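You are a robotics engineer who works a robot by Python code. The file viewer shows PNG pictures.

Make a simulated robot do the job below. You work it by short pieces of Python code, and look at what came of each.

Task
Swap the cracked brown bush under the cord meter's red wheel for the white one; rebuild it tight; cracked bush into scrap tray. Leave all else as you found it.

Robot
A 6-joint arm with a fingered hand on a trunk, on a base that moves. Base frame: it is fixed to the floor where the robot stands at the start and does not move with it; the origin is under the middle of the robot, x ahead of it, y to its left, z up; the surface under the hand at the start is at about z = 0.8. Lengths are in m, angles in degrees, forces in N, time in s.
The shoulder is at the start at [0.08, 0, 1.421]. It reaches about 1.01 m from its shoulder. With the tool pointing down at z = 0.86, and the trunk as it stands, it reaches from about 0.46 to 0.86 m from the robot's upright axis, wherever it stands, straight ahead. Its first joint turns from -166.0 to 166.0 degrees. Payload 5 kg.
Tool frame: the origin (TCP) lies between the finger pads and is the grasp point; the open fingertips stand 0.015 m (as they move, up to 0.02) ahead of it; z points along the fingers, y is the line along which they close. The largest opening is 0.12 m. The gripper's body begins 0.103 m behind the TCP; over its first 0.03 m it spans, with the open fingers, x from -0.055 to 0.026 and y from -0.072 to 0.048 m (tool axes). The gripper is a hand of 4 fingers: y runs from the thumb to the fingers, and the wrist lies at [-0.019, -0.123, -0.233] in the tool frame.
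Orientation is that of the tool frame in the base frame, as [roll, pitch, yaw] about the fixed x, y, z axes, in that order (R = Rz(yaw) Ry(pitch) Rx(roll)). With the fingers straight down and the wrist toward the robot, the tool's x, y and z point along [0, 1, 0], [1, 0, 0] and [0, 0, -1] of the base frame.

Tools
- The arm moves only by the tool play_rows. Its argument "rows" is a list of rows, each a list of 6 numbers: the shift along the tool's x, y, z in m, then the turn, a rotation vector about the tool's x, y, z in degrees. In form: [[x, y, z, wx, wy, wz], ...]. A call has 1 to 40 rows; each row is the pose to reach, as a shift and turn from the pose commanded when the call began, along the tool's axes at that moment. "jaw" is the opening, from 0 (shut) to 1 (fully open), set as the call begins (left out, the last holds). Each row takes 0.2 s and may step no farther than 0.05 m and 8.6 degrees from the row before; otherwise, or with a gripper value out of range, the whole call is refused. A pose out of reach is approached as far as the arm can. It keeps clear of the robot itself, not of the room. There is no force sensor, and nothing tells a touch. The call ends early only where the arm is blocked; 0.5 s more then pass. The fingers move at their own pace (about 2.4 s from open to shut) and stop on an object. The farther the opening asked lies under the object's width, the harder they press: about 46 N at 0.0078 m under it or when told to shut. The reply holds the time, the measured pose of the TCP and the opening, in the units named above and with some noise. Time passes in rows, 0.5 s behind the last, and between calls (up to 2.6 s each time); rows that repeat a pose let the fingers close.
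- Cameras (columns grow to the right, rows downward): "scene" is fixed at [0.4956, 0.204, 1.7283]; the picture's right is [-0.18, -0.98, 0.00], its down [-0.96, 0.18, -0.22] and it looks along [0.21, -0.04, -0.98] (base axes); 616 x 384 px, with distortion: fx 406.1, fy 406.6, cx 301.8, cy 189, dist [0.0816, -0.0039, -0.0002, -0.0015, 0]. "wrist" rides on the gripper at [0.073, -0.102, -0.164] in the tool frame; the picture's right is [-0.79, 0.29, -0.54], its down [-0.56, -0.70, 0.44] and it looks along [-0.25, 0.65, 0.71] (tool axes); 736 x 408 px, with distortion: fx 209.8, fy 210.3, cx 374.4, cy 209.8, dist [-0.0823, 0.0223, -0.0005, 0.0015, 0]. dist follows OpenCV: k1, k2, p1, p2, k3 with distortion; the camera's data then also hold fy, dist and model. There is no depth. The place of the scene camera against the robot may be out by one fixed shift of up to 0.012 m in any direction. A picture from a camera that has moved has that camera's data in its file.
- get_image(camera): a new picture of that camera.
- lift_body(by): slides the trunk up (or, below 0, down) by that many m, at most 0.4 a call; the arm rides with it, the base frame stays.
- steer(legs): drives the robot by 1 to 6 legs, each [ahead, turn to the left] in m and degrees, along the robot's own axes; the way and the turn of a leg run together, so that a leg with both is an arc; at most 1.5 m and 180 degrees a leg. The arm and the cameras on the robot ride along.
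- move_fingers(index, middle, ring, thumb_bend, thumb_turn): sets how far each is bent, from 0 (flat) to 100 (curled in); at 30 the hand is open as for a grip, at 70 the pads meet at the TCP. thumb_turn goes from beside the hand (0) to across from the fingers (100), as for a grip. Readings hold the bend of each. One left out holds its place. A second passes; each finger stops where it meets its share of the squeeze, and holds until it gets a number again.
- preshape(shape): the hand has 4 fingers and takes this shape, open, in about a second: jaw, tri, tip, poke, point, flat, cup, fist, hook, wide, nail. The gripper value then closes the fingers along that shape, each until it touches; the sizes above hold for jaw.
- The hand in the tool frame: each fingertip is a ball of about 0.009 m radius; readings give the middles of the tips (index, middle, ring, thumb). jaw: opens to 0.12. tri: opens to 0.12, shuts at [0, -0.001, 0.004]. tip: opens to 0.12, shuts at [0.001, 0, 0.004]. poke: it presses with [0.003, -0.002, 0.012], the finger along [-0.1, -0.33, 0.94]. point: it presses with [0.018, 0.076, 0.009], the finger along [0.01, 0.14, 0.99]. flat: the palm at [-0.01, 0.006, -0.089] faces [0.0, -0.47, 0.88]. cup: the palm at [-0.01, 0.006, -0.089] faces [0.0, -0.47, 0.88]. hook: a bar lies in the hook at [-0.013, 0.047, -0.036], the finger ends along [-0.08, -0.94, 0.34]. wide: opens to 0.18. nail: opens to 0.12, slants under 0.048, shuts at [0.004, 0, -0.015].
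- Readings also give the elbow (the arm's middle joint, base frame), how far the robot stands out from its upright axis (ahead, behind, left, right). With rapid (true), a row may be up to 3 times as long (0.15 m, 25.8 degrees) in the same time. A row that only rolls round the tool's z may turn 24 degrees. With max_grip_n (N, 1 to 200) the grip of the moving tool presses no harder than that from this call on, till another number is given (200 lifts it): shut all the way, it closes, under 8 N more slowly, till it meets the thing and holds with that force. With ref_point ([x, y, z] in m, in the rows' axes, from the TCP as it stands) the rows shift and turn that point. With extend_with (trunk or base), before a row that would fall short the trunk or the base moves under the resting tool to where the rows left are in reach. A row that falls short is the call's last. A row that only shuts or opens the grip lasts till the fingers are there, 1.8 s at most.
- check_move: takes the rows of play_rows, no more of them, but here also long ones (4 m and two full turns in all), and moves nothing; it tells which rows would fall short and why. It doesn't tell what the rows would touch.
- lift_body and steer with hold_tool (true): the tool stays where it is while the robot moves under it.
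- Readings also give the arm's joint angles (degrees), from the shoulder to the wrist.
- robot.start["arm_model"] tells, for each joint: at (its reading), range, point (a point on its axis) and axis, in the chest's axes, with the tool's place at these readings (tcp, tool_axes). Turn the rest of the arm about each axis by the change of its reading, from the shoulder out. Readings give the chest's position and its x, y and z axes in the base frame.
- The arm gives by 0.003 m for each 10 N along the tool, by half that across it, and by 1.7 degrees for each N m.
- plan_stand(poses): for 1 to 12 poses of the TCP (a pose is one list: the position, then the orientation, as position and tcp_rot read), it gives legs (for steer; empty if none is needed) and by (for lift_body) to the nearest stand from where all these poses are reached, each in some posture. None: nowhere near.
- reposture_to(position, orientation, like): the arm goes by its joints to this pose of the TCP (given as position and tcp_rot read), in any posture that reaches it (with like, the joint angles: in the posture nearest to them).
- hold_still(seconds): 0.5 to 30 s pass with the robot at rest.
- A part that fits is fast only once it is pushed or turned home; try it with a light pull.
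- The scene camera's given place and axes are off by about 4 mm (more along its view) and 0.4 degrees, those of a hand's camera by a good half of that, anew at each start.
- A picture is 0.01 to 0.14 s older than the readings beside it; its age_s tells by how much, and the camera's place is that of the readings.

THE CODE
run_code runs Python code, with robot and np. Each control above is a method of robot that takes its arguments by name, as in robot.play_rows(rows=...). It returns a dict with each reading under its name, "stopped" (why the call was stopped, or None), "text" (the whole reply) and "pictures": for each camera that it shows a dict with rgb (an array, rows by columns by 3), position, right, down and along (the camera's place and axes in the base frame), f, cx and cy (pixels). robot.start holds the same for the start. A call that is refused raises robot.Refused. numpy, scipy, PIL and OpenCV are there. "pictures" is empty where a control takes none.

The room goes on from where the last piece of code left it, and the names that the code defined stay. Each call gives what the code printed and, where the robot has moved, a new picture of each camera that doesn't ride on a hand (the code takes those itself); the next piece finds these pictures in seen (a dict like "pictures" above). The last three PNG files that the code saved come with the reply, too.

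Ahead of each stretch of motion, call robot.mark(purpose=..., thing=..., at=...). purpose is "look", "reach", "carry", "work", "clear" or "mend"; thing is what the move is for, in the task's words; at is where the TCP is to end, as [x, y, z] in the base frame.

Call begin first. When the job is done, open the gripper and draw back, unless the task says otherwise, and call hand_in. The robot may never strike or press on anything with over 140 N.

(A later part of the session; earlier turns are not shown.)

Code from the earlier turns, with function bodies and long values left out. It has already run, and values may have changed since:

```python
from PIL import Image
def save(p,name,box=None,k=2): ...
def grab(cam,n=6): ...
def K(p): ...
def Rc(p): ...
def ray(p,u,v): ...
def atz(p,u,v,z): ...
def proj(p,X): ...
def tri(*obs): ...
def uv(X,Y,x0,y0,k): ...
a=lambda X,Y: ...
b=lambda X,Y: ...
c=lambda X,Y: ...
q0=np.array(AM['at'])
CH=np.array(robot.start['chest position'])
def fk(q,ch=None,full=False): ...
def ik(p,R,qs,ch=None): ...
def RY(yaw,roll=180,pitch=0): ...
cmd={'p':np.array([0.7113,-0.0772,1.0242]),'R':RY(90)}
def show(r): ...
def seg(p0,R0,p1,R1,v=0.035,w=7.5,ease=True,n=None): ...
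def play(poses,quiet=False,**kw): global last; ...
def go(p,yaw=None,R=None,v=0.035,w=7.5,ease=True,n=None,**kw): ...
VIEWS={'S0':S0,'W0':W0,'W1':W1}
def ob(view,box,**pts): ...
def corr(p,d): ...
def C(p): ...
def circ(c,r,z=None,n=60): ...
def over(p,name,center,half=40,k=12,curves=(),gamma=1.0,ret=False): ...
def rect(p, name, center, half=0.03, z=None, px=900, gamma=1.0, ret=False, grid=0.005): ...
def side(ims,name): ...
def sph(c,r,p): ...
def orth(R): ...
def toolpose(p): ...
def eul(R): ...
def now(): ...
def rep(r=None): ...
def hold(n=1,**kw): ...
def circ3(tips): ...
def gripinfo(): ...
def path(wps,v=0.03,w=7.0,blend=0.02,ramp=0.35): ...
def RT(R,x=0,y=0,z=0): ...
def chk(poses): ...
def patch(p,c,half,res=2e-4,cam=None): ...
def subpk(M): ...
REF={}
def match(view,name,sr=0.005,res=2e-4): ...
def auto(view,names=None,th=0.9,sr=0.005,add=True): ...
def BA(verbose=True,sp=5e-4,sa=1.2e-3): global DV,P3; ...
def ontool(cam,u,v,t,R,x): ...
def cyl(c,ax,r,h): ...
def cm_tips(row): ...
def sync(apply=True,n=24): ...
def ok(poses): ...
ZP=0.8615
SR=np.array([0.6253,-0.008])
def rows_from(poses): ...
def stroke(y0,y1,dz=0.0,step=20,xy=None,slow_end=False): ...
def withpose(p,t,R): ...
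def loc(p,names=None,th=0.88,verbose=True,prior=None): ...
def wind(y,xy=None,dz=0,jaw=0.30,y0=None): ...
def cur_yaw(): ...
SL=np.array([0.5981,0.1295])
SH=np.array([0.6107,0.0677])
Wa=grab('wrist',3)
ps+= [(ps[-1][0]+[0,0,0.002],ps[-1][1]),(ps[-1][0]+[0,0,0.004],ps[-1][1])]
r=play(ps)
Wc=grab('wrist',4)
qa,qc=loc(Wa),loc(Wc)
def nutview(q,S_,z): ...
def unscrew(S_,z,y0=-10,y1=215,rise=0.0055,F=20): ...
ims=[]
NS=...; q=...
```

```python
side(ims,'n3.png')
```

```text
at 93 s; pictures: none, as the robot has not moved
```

```python
def side(ims,name):
    w=sum(i.width for i in ims);h=max(i.height for i in ims);o=Image.new('RGB',(w,h));x=0
    for i in ims:o.paste(i,(x,0));x+=i.width
    if w>1800: o=o.resize((1800,int(h*1800/w)),Image.LANCZOS)
    o.save(name)
side(ims,'a.png')
```

```text
at 93 s; pictures: a.png
```

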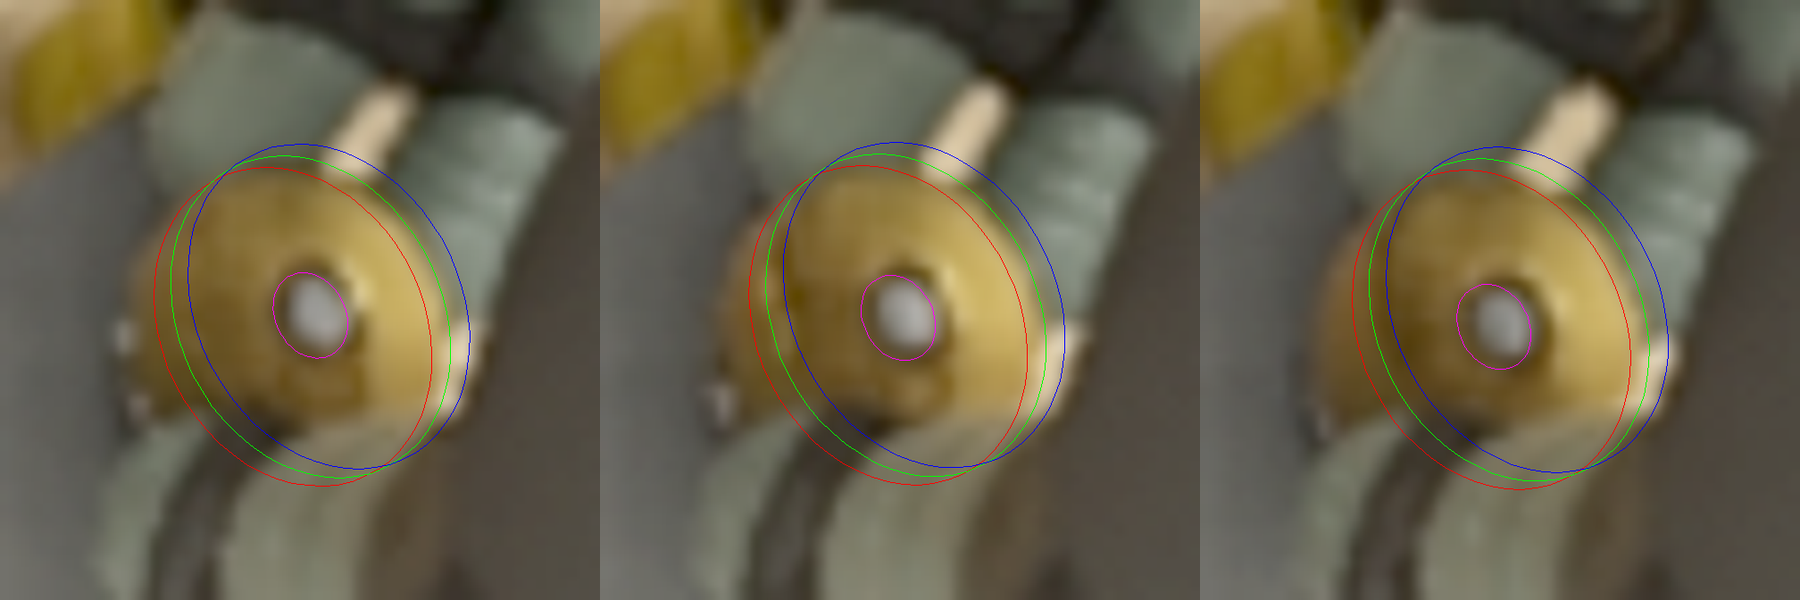

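```python
for nm,S_ in (('L',SL),('R',SR)):
  for dz in (0.05,0.06,0.07,0.08):
    line=[]
    for z in (0.877,0.886,0.896):
        out=[]
        for sgn in (-1,1):
            q=q0.copy(); best=None
            for d in range(0,200,5):
                q,e=ik(np.r_[S_,z],RY(95+sgn*d),q,CH+[0,0,dz])
                if e>0.0003 or q[3]<28 or q[5]<-114 or abs(q[6])>165: break
                best=95+sgn*d
            out.append(best)
        line.append(out)
    print(nm,dz,line)
```

```text
L 0.05 [[-15, 250], [-10, 255], [-5, 240]]
L 0.06 [[-50, 240], [-15, 250], [-10, 255]]
L 0.07 [[-45, 235], [-50, 240], [-15, 250]]
L 0.08 [[-40, 230], [-45, 235], [-50, 240]]
R 0.05 [[-60, 220], [-30, 225], [-25, 230]]
R 0.06 [[-55, 215], [-60, 220], [-30, 225]]
R 0.07 [[-50, 210], [-55, 215], [-60, 220]]
R 0.08 [[-45, 210], [-50, 210], [-55, 215]]
at 93 s; pictures: none, as the robot has not moved
```

```python
r=hold(1,jaw=0.30,quiet=True)
p_before=sync(apply=False)
r=robot.lift_body(by=0.028,hold_tool=True); last=r; show(r); rep()
p_after=sync(apply=False)
print(p_after[0]-p_before[0], cmd['p']-p_before[0])
```

```text
sync [0.5983 0.1287 0.8884] [ 179.9664   -0.1212 -144.9981] rms 0.0004758420336303804
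t 95.9 stop None pos [0.5987, 0.1284, 0.8876] rot [179.8, -0.1, -144.8] w 0.0372 bend [58.0, 58.0, 95.0, 57.0, 100.0] 
  tips [[0.0112, 0.0266, 0.0053], [-0.0118, 0.0272, 0.0049], [-0.0331, -0.0093, -0.0651], [0.0001, -0.0292, 0.0027]] 
  q [-3.7, 36.2, 0.0, 48.5, 32.1, -104.0, -118.8] chest [0.0002, 0.0005, 1.4962] cmd [0.5981 0.1295 0.8878]
  camTCP [0.5999 0.1308 0.887 ] [ 179.83    0.06 -144.87] err mm [ 1.8  1.3 -0.8]
sync [0.5979 0.1286 0.8884] [ 179.9945   -0.0834 -144.9954] rms 0.00041099640162473857
[-0.0005 -0.     -0.0001] [-0.0002  0.0008 -0.0006]
at 96 s; pictures: scene
```

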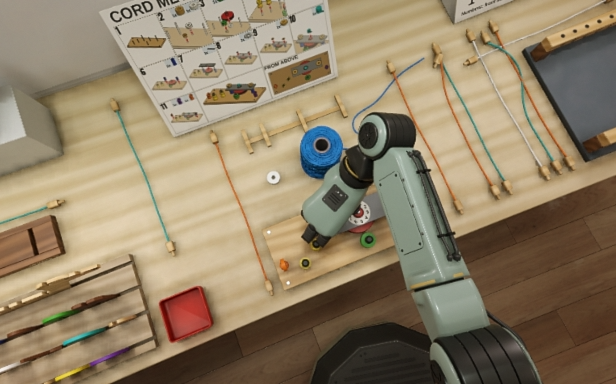

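```python
def wind(y,xy=None,dz=0,jaw=0.30,y0=None,wait=None):
    y0=cur_yaw() if y0 is None else y0
    wait=(1 if last['gripper_width']<0.03 else 0) if wait is None else wait
    ps=[(cmd['p'].copy(),cmd['R'].copy())]*wait+stroke(y0,y,dz,step=23,xy=xy)
    assert ok(ps); return play(ps,jaw=jaw,quiet=True)
def unscrew(S_,z,y0=-40,y1=230,rise=0.0055,F=20,jaw=0.125):
    r=wind(y0,xy=S_,dz=z-cmd['p'][2]); assert not r['stopped']
    r=hold(1,jaw=jaw,max_grip_n=F,quiet=True); w0=r['gripper_width']
    ps=stroke(y0,y1,rise,step=22); assert ok(ps); r=play(ps,quiet=True); assert not r['stopped']
    print('w',w0,r['gripper_width'],'tips',np.round(np.array(r['fingertips'])[[0,1,3]]*1e3,1).tolist(),'read z lag',round(r['position'][2]-cmd['p'][2],4))
    Wc=grab('wrist',3); q=loc(Wc); return q
TURN=6*225; ims=[]
for k in range(3):
    z=0.8835+0.0015*k
    q=unscrew(SL,z); TURN+=270
    lag=toolpose(q)[0][2]-cmd['p'][2]; ims.append(nutview(q,SL,z+0.0015)); print('turn',TURN,'lag',lag)
    if lag>-0.0018: break
side(ims,'a.png')
```

```text
w 0.0207 0.0205 tips [[10.9, 18.0, 5.1], [-11.4, 18.2, 4.4], [-0.8, -21.6, 2.8]] read z lag 0.0003
loc ['white', 'd6', 'd7', 'd8', 'd9', 'd5', 'd4', 'd3'] tcp [0.5983 0.1307 0.8889] -cmd mm [ 0.2  1.2 -0.1] rms px 0.15
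 box (342, 223, 12)
turn 1620 lag -0.00010924979926141276
at 105 s; pictures: scene, a.png
```

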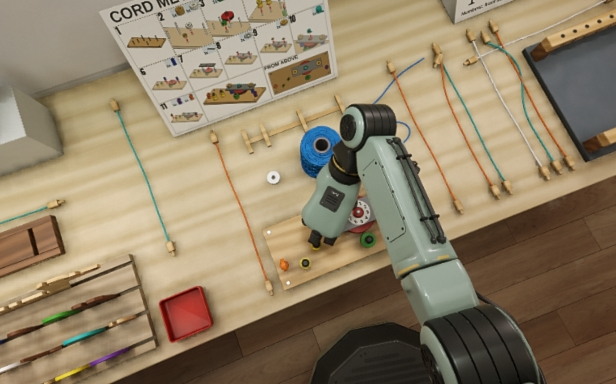

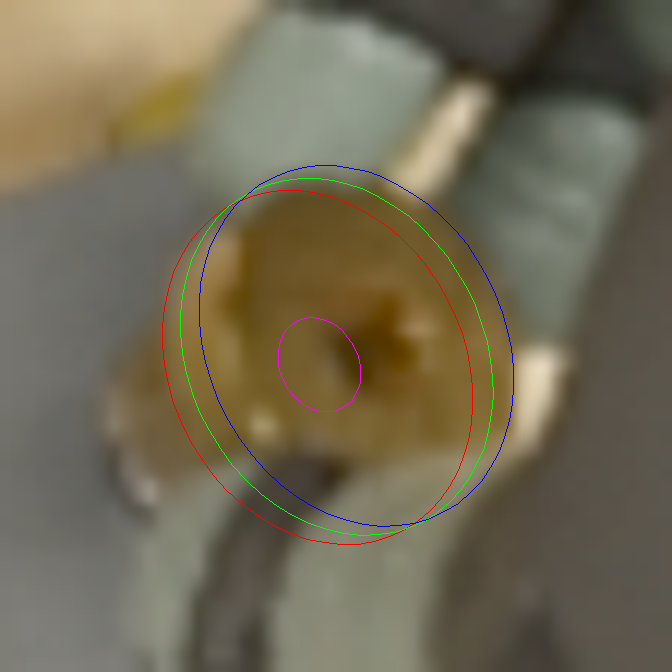

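```python
S9=grab('scene',4)
PC=np.array([0.625,0.386]); PYAW=135; ax=np.array([np.cos(np.radians(PYAW)),np.sin(np.radians(PYAW))]); ay=np.array([ax[1],-ax[0]])
N1=PC+0.045*ax; N2=PC-0.045*ax; print(N1,N2)
pl=np.array([np.r_[PC+a_*0.0865*ax+b_*0.0265*ay,0.817] for a_,b_ in ((1,1),(1,-1),(-1,-1),(-1,1),(1,1))])
over(S9,'a.png',[0.63,0.34,0.8],90,6,[circ(N1,.015,0.813),circ(N2,.015,0.813),pl,circ([0.595,0.225],.038,0.83)])
for N in (N1,N2):
    for y in (110,125,135):
        q,e=ik(np.r_[N,0.8155],RY(y),q0,CH+[0,0,0.077]); print(N,y,np.round(q),round(e,4))
q,e=ik(np.r_[PC,0.8155],RY(135),q0,CH+[0,0,0.077]); print(np.round(q),e)
```

```text
[0.5932 0.4178] [0.6568 0.3542]
a.png box (144, 140, 6)
[0.5932 0.4178] 110 [-41.  26.   0.  54. -18. -46.  30.] 0.0
[0.5932 0.4178] 125 [-38.  26.   0.  54.  -3. -43.   4.] 0.0
[0.5932 0.4178] 135 [-36.  26.   0.  53.   8. -43. -13.] 0.0
[0.6568 0.3542] 110 [-32.  29.   0.  49. -11. -42.  18.] 0.0
[0.6568 0.3542] 125 [-29.  29.   0.  48.   6. -41.  -9.] 0.0
[0.6568 0.3542] 135 [-27.  31.   0.  45.  17. -42. -27.] 0.0
[-31.  28.   0.  50.  12. -42. -20.] 1.0007136260399794e-08
at 105 s; pictures: a.png
```

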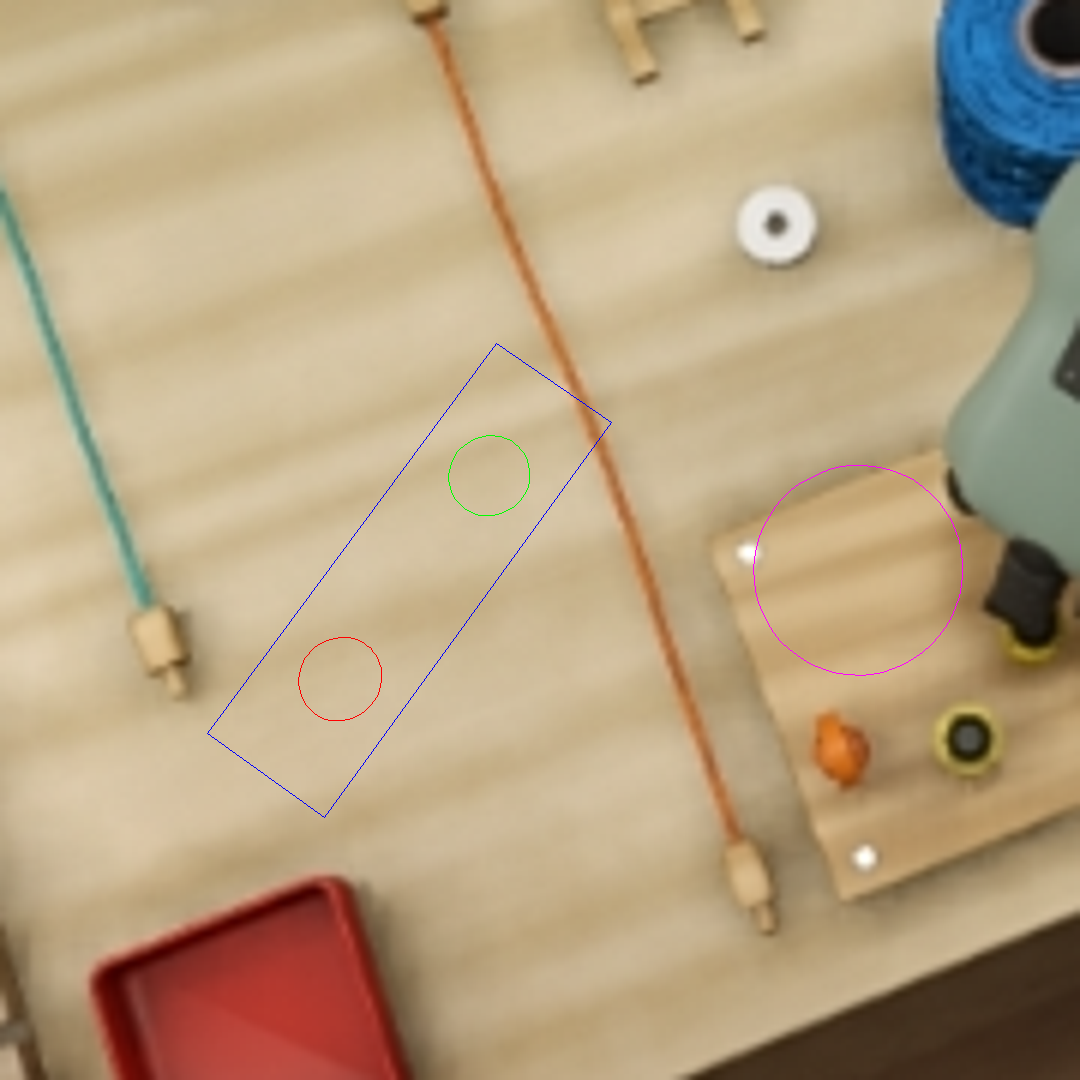

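```python
robot.mark(purpose='carry',thing='left thumb nut to the table',at=[*map(float,N1),0.8155])
ps=seg(cmd['p'],cmd['R'],cmd['p']+[0,0,0.016],cmd['R'],n=3,ease=False)
sv=dict(cmd); cmd.update(p=ps[-1][0],R=ps[-1][1])
ps+=path([([0.60,0.17,0.915],RY(205)),([0.60,0.33,0.895],RY(145)),([*N1,0.845],RY(120)),([*N1,0.8215],RY(120))],v=0.03,w=7.8,blend=0.015)
cmd.update(sv); print(len(ps)); assert ok(ps)
r=play(ps); gripinfo()
W=grab('wrist',4); t,R=toolpose(W)
over(W,'a.png',t,35,12,[circ(t,.015),circ(t,.015,t[2]-0.008)],gamma=0.6)
```

```text
21
t 109.9 stop None pos [0.5942, 0.4188, 0.8228] rot [-179.8, -0.1, 119.9] w 0.0206 bend [66.0, 64.0, 100.0, 62.0, 100.0] 
  tips [[0.0113, 0.0157, 0.0037], [-0.0114, 0.0182, 0.0044], [-0.0329, -0.0052, -0.0776], [-0.0008, -0.0216, 0.0028]] 
  q [-39.2, 25.1, 0.0, 55.9, -7.6, -44.7, 13.0] chest [0.0001, -0.0006, 1.4994] cmd [0.5932 0.4178 0.8215]
  camTCP [0.5939 0.4193 0.8211] [-179.85   -0.09  119.91] err mm [ 0.7  1.5 -0.4]
  centre tool [-0.002  -0.0006  0.0036] r 0.012 base [0.5944 0.4173 0.8175]
a.png box (338, 215, 12)
at 110 s; pictures: scene, a.png
```

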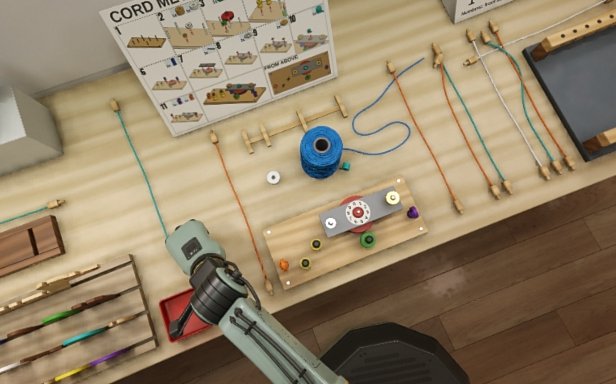

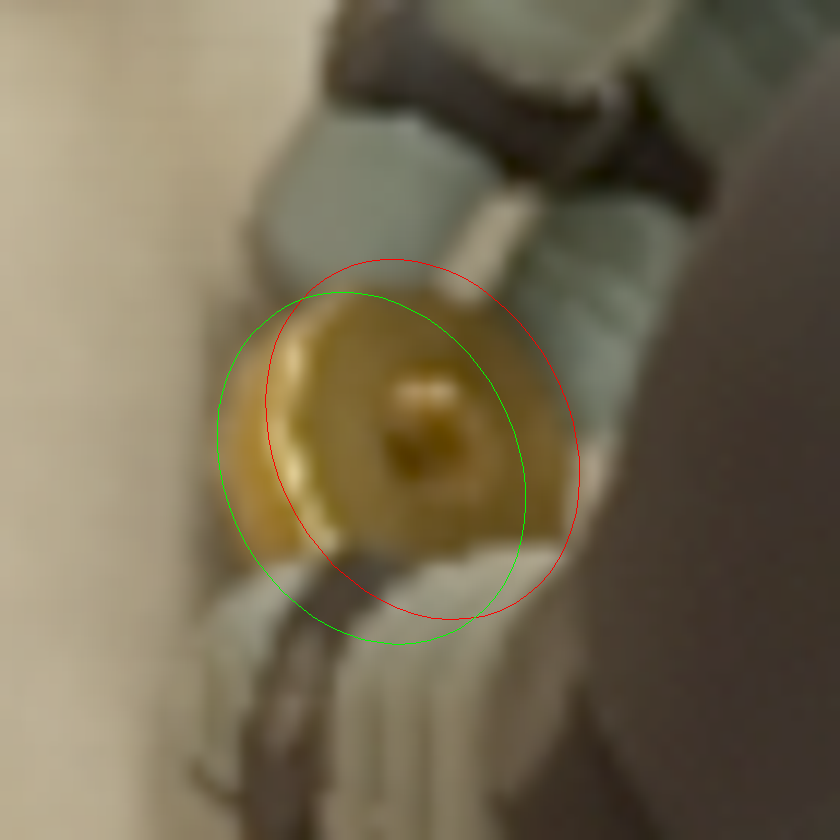

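```python
r=go([*N1,0.8153],v=0.004,quiet=True); rep()
robot.mark(purpose='clear',thing='left thumb nut',at=[*map(float,N1),0.85])
r=hold(1,jaw=0.30,quiet=True)
Wn=grab('wrist',3); t,R=toolpose(Wn)
robot.mark(purpose='reach',thing='right brass thumb nut',at=[*map(float,SR),0.877])
ps=path([([*N1,0.85],RY(118)),([0.60,0.30,0.915],RY(80)),([0.622,0.03,0.92],RY(-20)),([*SR,0.905],RY(-38)),([*SR,0.8772],RY(-45))],v=0.035,w=14,blend=0.015)
print(len(ps)); assert ok(ps)
r=play(ps); rep()
W=grab('wrist',4); q=loc(W); S10=grab('scene',4)
side([over(Wn,'',t,28,12,[circ(N1,.015,0.8135)],gamma=0.6,ret=True),nutview(q,SR,0.876)],'a.png'); save(W,'w.png',None,2)
```

```text
camTCP [0.5937 0.4195 0.8137] [-179.78   -0.17  120.  ] err mm [ 0.5  1.7 -1.6]
18
Traceback (most recent call last):
  File "code47", line 9, in <module>
    r=play(ps); rep()
  File "code5", line 23, in play
    r=robot.play_rows(rows=rows_from(poses),**kw)
Refused: row 4 steps farther than a row can; nothing moved
at 112 s; pictures: scene
```

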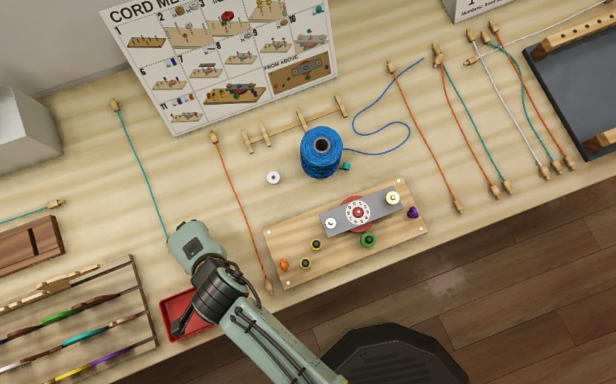

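```python
ps=path([([*N1,0.85],RY(114)),([0.60,0.30,0.915],RY(70)),([0.622,0.03,0.92],RY(-18)),([*SR,0.905],RY(-34)),([*SR,0.8772],RY(-45))],v=0.03,w=8.3,blend=0.015)
print(len(ps)); assert ok(ps)
r=play(ps); rep()
W=grab('wrist',4); q=loc(W); S10=grab('scene',4)
side([over(Wn,'',t,28,12,[circ(N1,.015,0.8135)],gamma=0.6,ret=True),nutview(q,SR,0.876)],'a.png'); save(W,'w.png',None,2)
```

```text
23
t 117.4 stop None pos [0.6258, -0.0081, 0.8776] rot [179.8, -0.3, -45.0] w 0.0385 bend [58.0, 58.0, 95.0, 57.0, 100.0] 
  tips [[0.0107, 0.0268, 0.0038], [-0.0114, 0.0273, 0.0047], [-0.0329, -0.0087, -0.0662], [-0.001, -0.0292, 0.0033]] 
  q [-8.5, 42.6, 0.0, 34.2, -22.2, -106.9, 142.8] chest [-0.0002, 0.0001, 1.5005] cmd [ 0.6253 -0.008   0.8772]
  camTCP [ 0.6259 -0.0092  0.877 ] [179.84  -0.11 -44.97] err mm [ 0.6 -1.2 -0.2]
loc ['d6', 'd7', 'd8', 'd9', 'd5'] tcp [ 0.6253 -0.0075  0.878 ] -cmd mm [0.  0.5 0.8] rms px 0.11
 box (345, 222, 12)
 box (343, 222, 12)
at 117 s; pictures: scene, a.png, w.png
```

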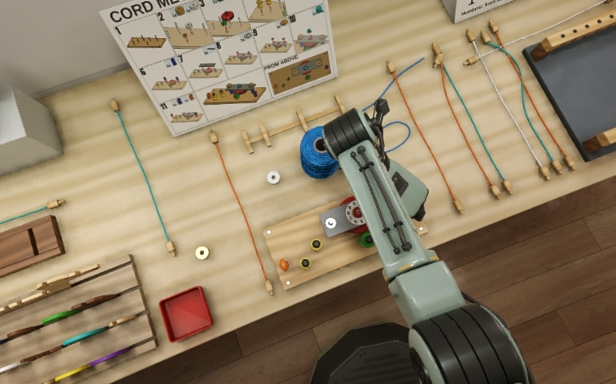

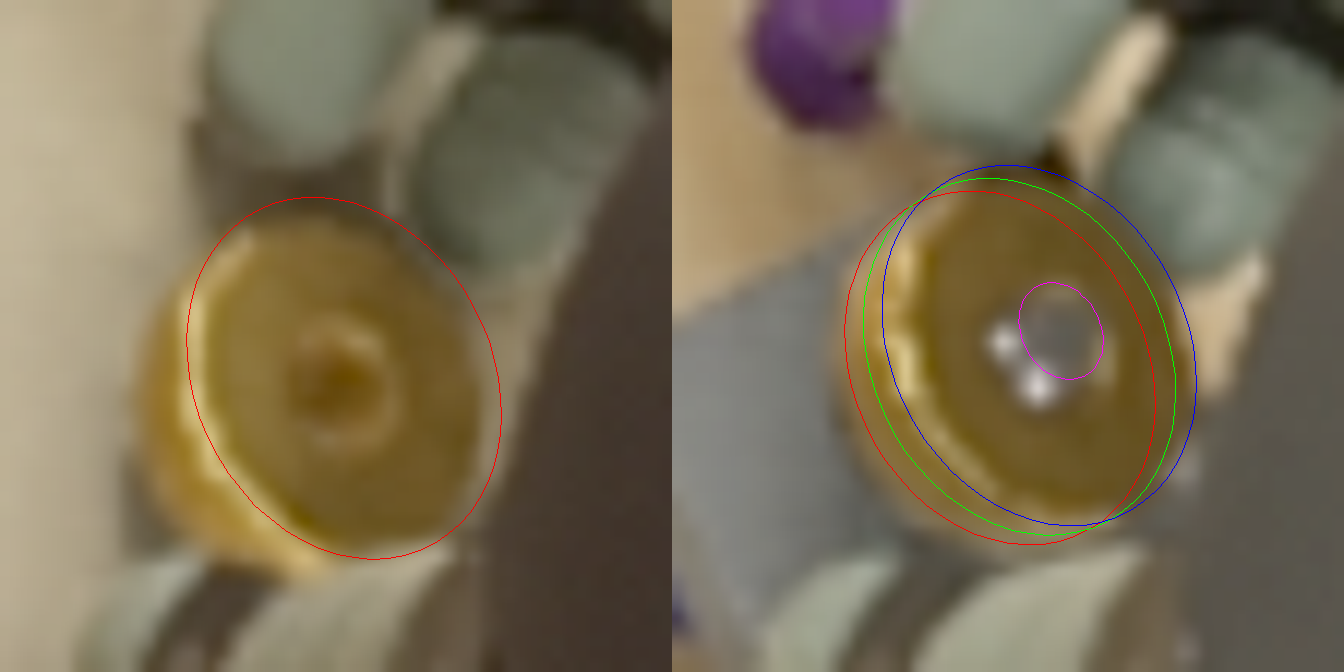

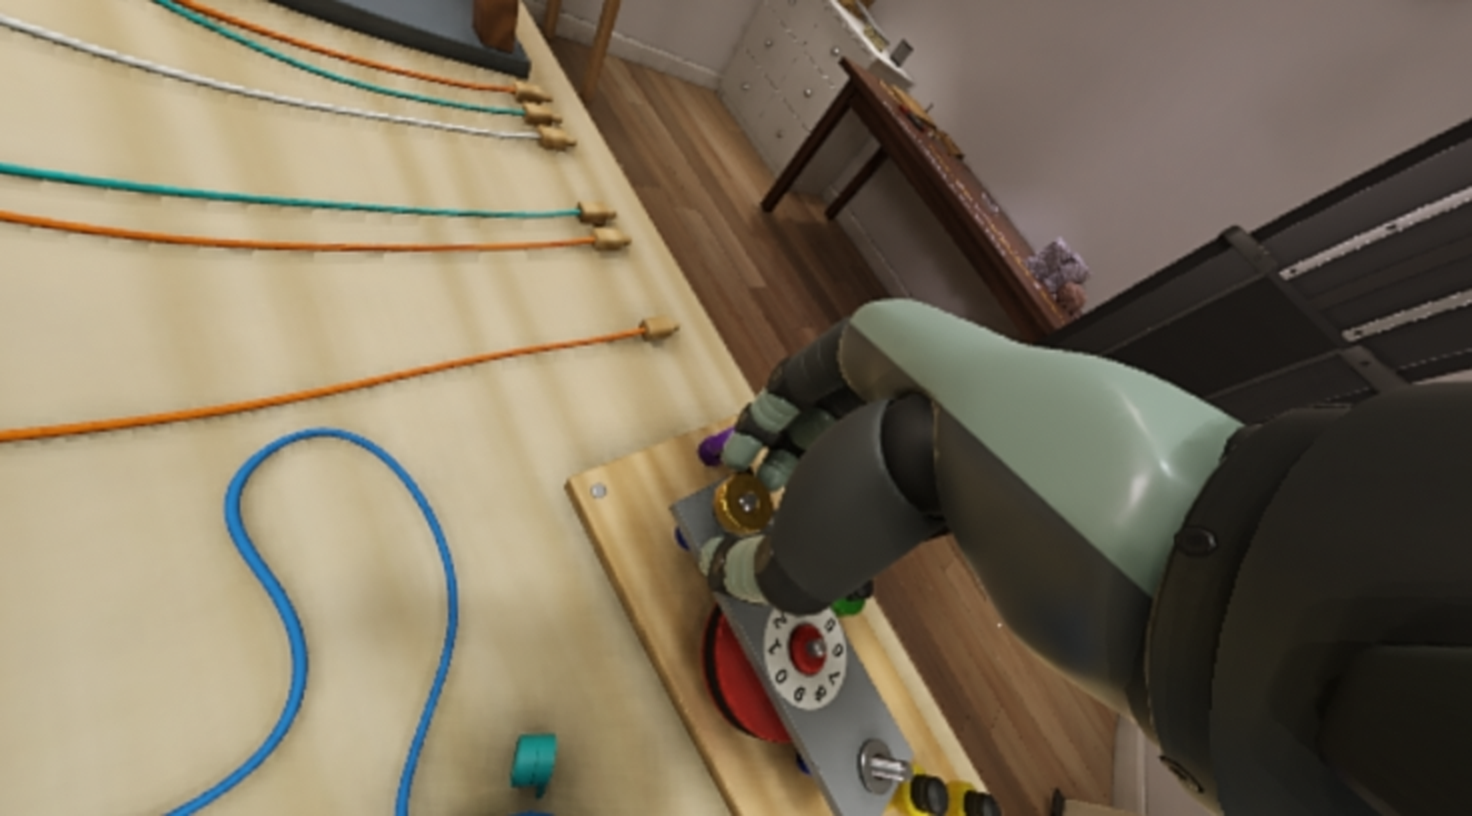

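```python
W16=W; qR0=q
robot.mark(purpose='work',thing='unscrew the right thumb nut',at=[*map(float,SR),0.878])
r=hold(1,jaw=0.09,max_grip_n=35,quiet=True); print(r['gripper_width'])
for y in (205,210,215): print(y,ok(stroke(-45,y,0.0014)))
ps=stroke(-45,210,0.0014); assert ok(ps); r=play(ps); gripinfo()
q=loc(grab('wrist',3)); nutview(q,SR,0.878).save('a.png')
side([over(qR0,'',np.r_[SL,0.865],28,14,[circ(SL,.012,0.8635),circ(SL,.004,0.8815)],ret=True),over(qR0,'',[0.7277,0.063,0.809],28,14,[],ret=True)],'b.png')
```

```text
0.0234
205 True
210 True
215 True
t 122.6 stop None pos [0.6254, -0.0105, 0.8799] rot [179.9, 0.1, -150.3] w 0.0222 bend [65.0, 65.0, 100.0, 62.0, 100.0] 
  tips [[0.0119, 0.0178, 0.0041], [-0.0106, 0.0197, 0.003], [-0.0326, -0.0055, -0.0782], [0.0003, -0.0188, 0.0019]] 
  q [9.8, 44.8, 0.0, 30.3, 28.2, -99.5, -131.0] chest [-0.0006, -0.0008, 1.4994] cmd [ 0.6253 -0.008   0.8786]
  camTCP [ 0.627  -0.009   0.8789] [ 179.95    0.25 -150.28] err mm [ 1.7 -1.   0.3]
  centre tool [-0.0008  0.0017  0.003 ] r 0.0115 base [ 0.6268 -0.0072  0.8759]
loc: no features
 box (344, 221, 12)
 box (410, 354, 14)
 box (238, 351, 14)
at 123 s; pictures: scene, a.png, b.png
```

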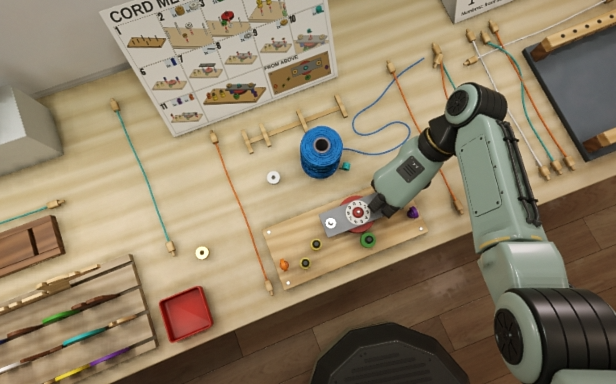

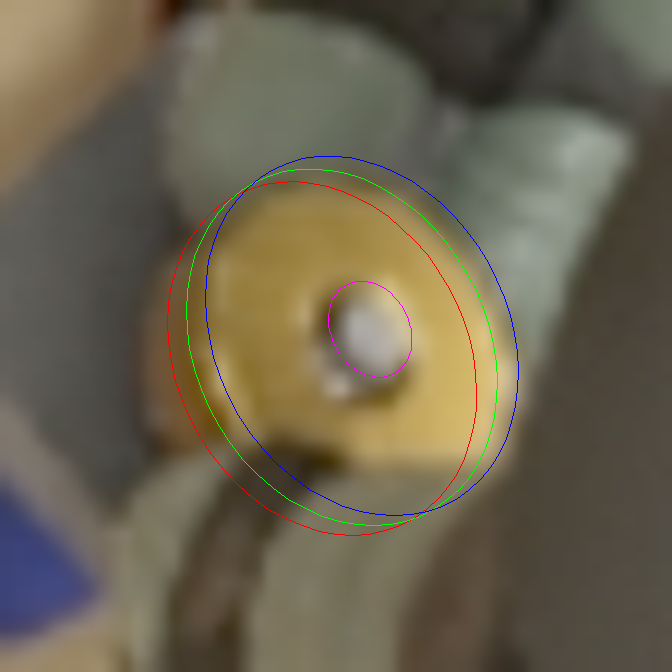

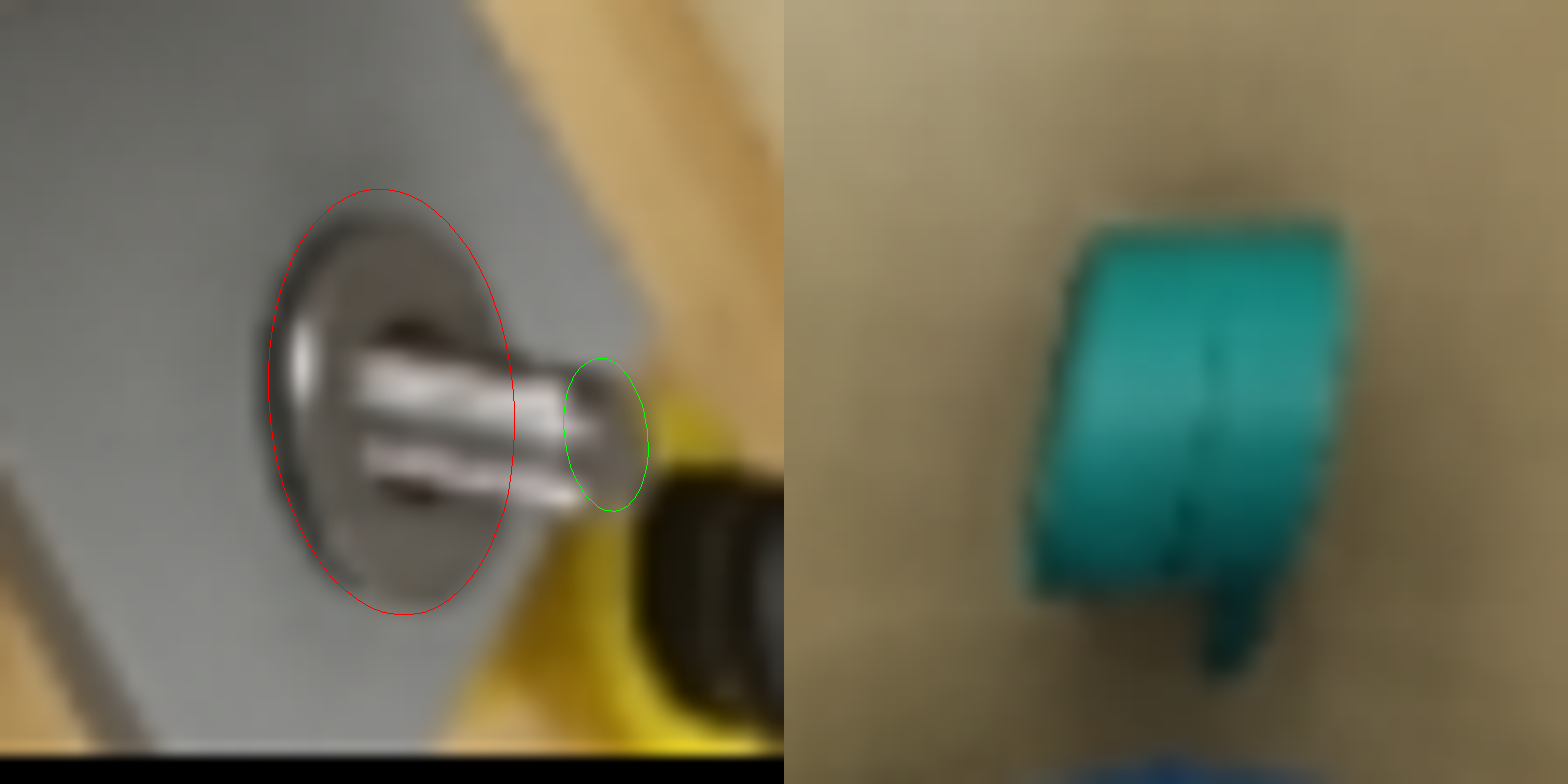

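```python
r=wind(-45,xy=SR,dz=0.8775-cmd['p'][2])
q=loc(grab('wrist',4))
side([nutview(qR0,SR,0.877),nutview(q,SR,0.877)],'a.png')
```

```text
loc ['d6', 'd7', 'd8', 'd9', 'd5'] tcp [ 0.6229 -0.0088  0.8774] -cmd mm [-2.4 -0.8 -0.1] rms px 0.35
 box (344, 222, 12)
 box (343, 224, 12)
at 128 s; pictures: scene, a.png
```

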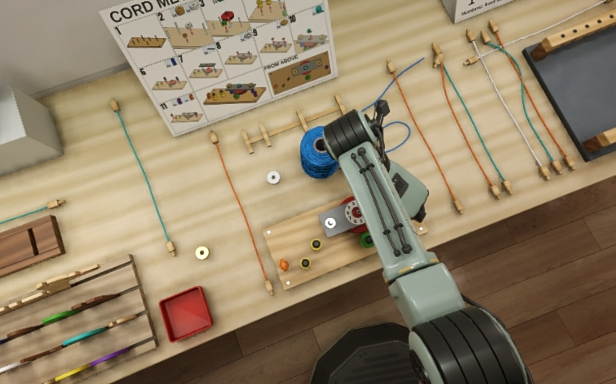

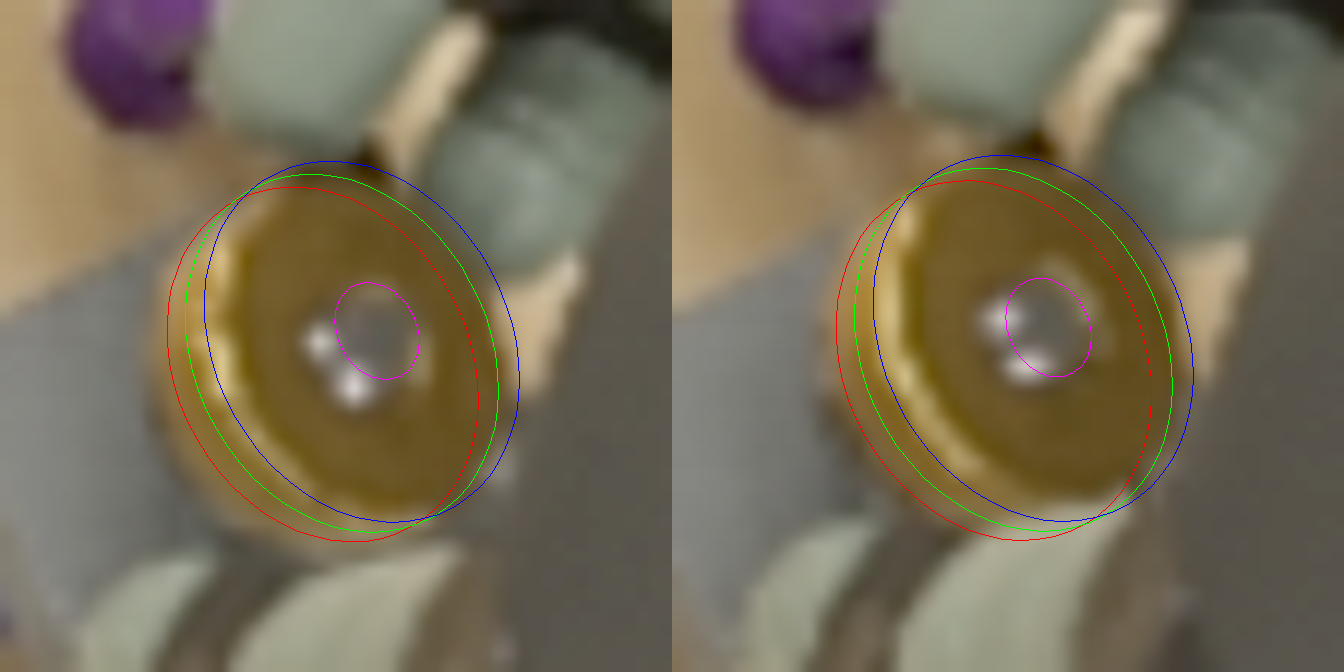

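```python
for n in list(REF):
    if n[0]=='d': REF.pop(n)
TR=255
r=hold(1,jaw=0.125,max_grip_n=20,quiet=True); print(r['gripper_width'])
ps=stroke(-45,212,0.0014,step=22); assert ok(ps); r=play(ps,quiet=True); TR+=257
def unscrew2(S_,z,y0,y1,rise,F=20,jaw=0.125):
    r=wind(y0,xy=S_,dz=z-cmd['p'][2]); assert not r['stopped']
    r=hold(1,jaw=jaw,max_grip_n=F,quiet=True); w0=r['gripper_width']; z0=(r['position'][2]+now()[0][2])/2-cmd['p'][2]
    ps=stroke(y0,y1,rise,step=22); assert ok(ps); r=play(ps,quiet=True); assert not r['stopped']
    lag=(r['position'][2]+now()[0][2])/2-cmd['p'][2]
    print('w',w0,r['gripper_width'],'tips',np.round(np.array(r['fingertips'])[[0,1,3]]*1e3,1).tolist(),'z err',round(z0,4),'lag',round(lag,4))
    return grab('wrist',3),lag
ims=[]
for k in range(2,6):
    z=0.8762+0.00143*k
    W,lag=unscrew2(SR,z,-45,212,0.0014 if k<5 else 0.0055); TR+=257
    ims.append(nutview(withpose(W,(toolpose(W)[0]+cmd['p'])/2 if k<5 else toolpose(W)[0],toolpose(W)[1]),SR,z+0.002)); print(TR)
side(ims,'a.png')
```

```text
0.0297
w 0.0235 0.0204 tips [[11.2, 18.1, 4.6], [-11.7, 20.1, 2.5], [0.8, -19.9, 3.8]] z err -0.0002 lag 0.0002
 box (346, 222, 12)
769
w 0.0226 0.0209 tips [[10.9, 18.7, 4.3], [-11.9, 17.0, 3.9], [0.5, -20.3, 3.4]] z err -0.001 lag -0.0004
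 box (345, 221, 12)
1026
w 0.0222 0.0208 tips [[10.0, 17.9, 5.2], [-10.7, 18.4, 5.0], [0.2, -20.4, 3.1]] z err -0.0005 lag -0.0001
 box (345, 221, 12)
1283
w 0.0219 0.0193 tips [[11.9, 16.1, 3.4], [-12.0, 19.4, 4.9], [-1.4, -21.1, 3.3]] z err 0.0006 lag -0.0007
 box (342, 223, 12)
1540
at 175 s; pictures: scene, a.png
```

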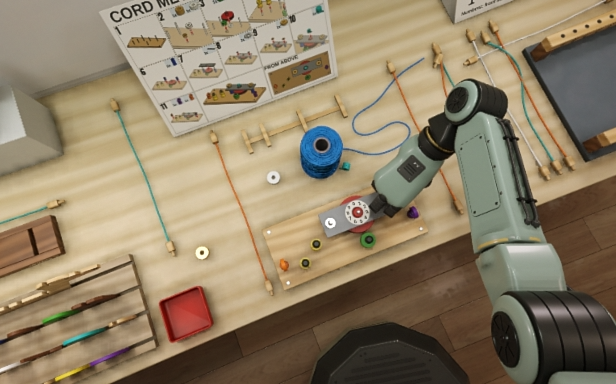

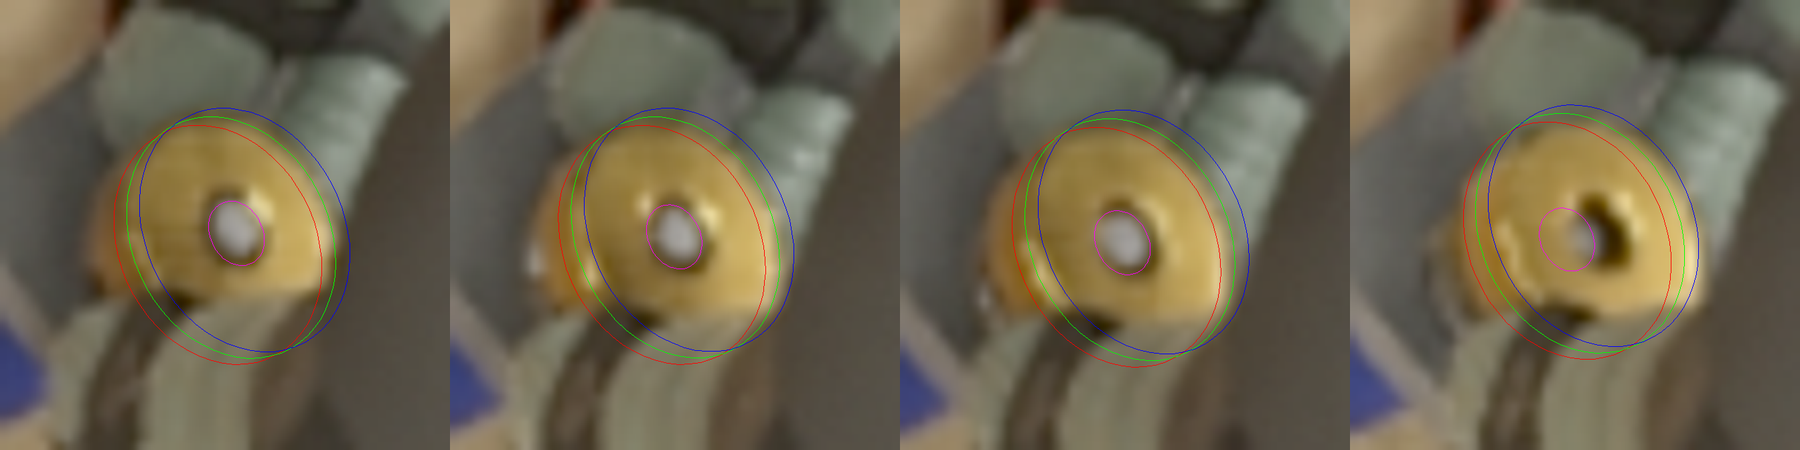

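```python
robot.mark(purpose='carry',thing='right thumb nut to the table',at=[*map(float,N2),0.8155])
def chain(*parts):
    sv=dict(cmd); out=[]
    for f in parts:
        out+=f(); cmd.update(p=out[-1][0],R=out[-1][1])
    cmd.update(sv); return out
ps=chain(lambda:seg(cmd['p'],cmd['R'],cmd['p']+[0,0,0.016],cmd['R'],n=3,ease=False),
 lambda:path([([0.622,0.04,0.922],RY(190)),([0.625,0.16,0.92],RY(150)),([0.65,0.32,0.875],RY(124)),([*N2,0.842],RY(120)),([*N2,0.8205],RY(120))],v=0.03,w=8,blend=0.015))
print(len(ps)); assert ok(ps)
r=play(ps); gripinfo()
W=grab('wrist',4); t,R=toolpose(W); S11=grab('scene',6)
over(W,'a.png',t,35,12,[circ(t,.015),circ(t,.015,t[2]-0.008)],gamma=0.6)
rect(S11,'b.png',[0.612,0.06,ZP],0.1,px=1000,grid=0.01)
```

```text
22
t 180.1 stop None pos [0.657, 0.355, 0.8221] rot [180.0, -0.1, 120.2] w 0.0202 bend [65.0, 64.0, 100.0, 62.0, 100.0] 
  tips [[0.0119, 0.0161, 0.0034], [-0.0107, 0.0186, 0.0043], [-0.0331, -0.005, -0.0781], [-0.0006, -0.0214, 0.0022]] 
  q [-29.7, 28.6, 0.0, 49.9, 0.5, -41.6, -0.7] chest [-0.0002, 0.0012, 1.5] cmd [0.6568 0.3542 0.8205]
  camTCP [0.6582 0.3552 0.8213] [-179.88    0.05  120.29] err mm [1.3 1.  0.8]
  centre tool [-0.0014 -0.0003  0.0033] r 0.0121 base [0.6586 0.3539 0.818 ]
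a.png box (338, 215, 12)
at 180 s; pictures: scene, a.png, b.png
```

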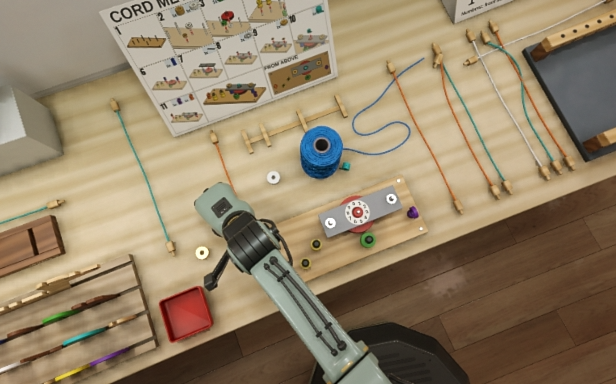

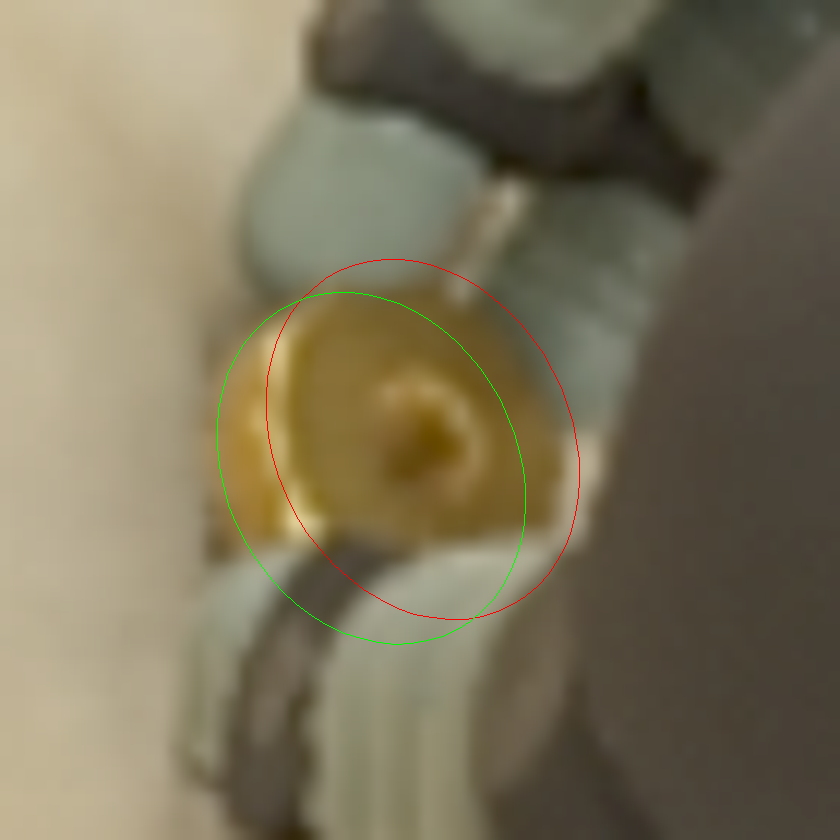

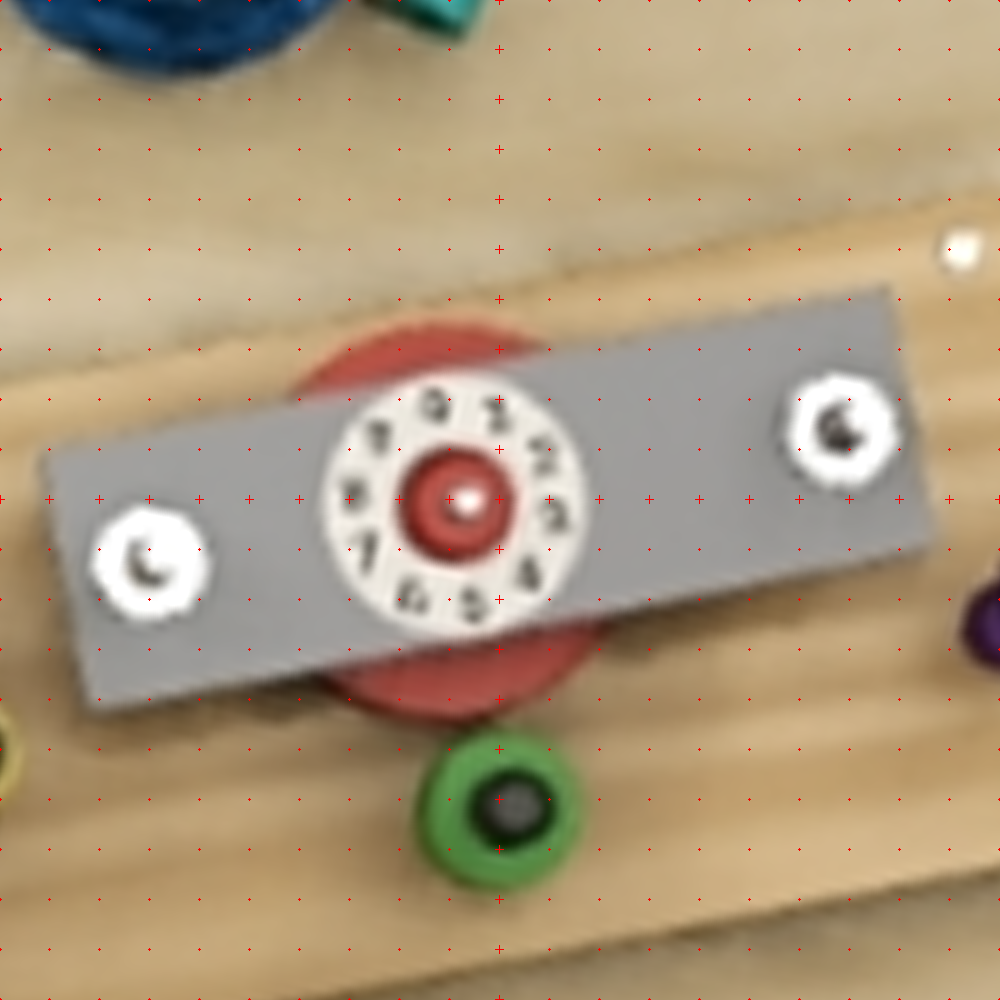

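```python
r=go([*N2,0.8152],v=0.004,quiet=True); rep()
robot.mark(purpose='clear',thing='right thumb nut',at=[*map(float,N2),0.85])
r=hold(1,jaw=0.33,quiet=True)
Wn2=grab('wrist',3)
def V(n):
    p=dict(VIEWS[n]); q=corr(p,DV[n]); return q
cs=lambda:[circ(SH,.040,0.846),circ(SH,.040,0.840),circ(SH,.040,0.834),circ(SH,.011,0.864)]
side([over(V(n),'',np.r_[SH,0.84],h,k,cs(),gamma=0.7,ret=True) for n,h,k in (('W2',50,8),('W12',33,12))],'a.png')
side([over(p,'',np.r_[SH,0.84],h,k,cs(),gamma=0.7,ret=True) for p,h,k in ((V('W15'),57,7),(qR0,57,7))],'b.png')
g=P3['gcap']
side([over(V(n),'',g,h,k,[circ(g,.0165,0.845),circ(g,.0165,0.830),circ(g,.008,0.857)],gamma=0.7,ret=True) for n,h,k in (('W2',33,12),('W15',33,12))],'c.png')
```

```text
camTCP [0.6581 0.3545 0.8147] [-179.88    0.15  120.24] err mm [ 1.3  0.3 -0.5]
 box (304, 213, 8)
 box (324, 189, 12)
 box (253, 243, 7)
 box (332, 267, 7)
 box (306, 285, 12)
 box (241, 206, 12)
at 183 s; pictures: scene, a.png, b.png, c.png
```

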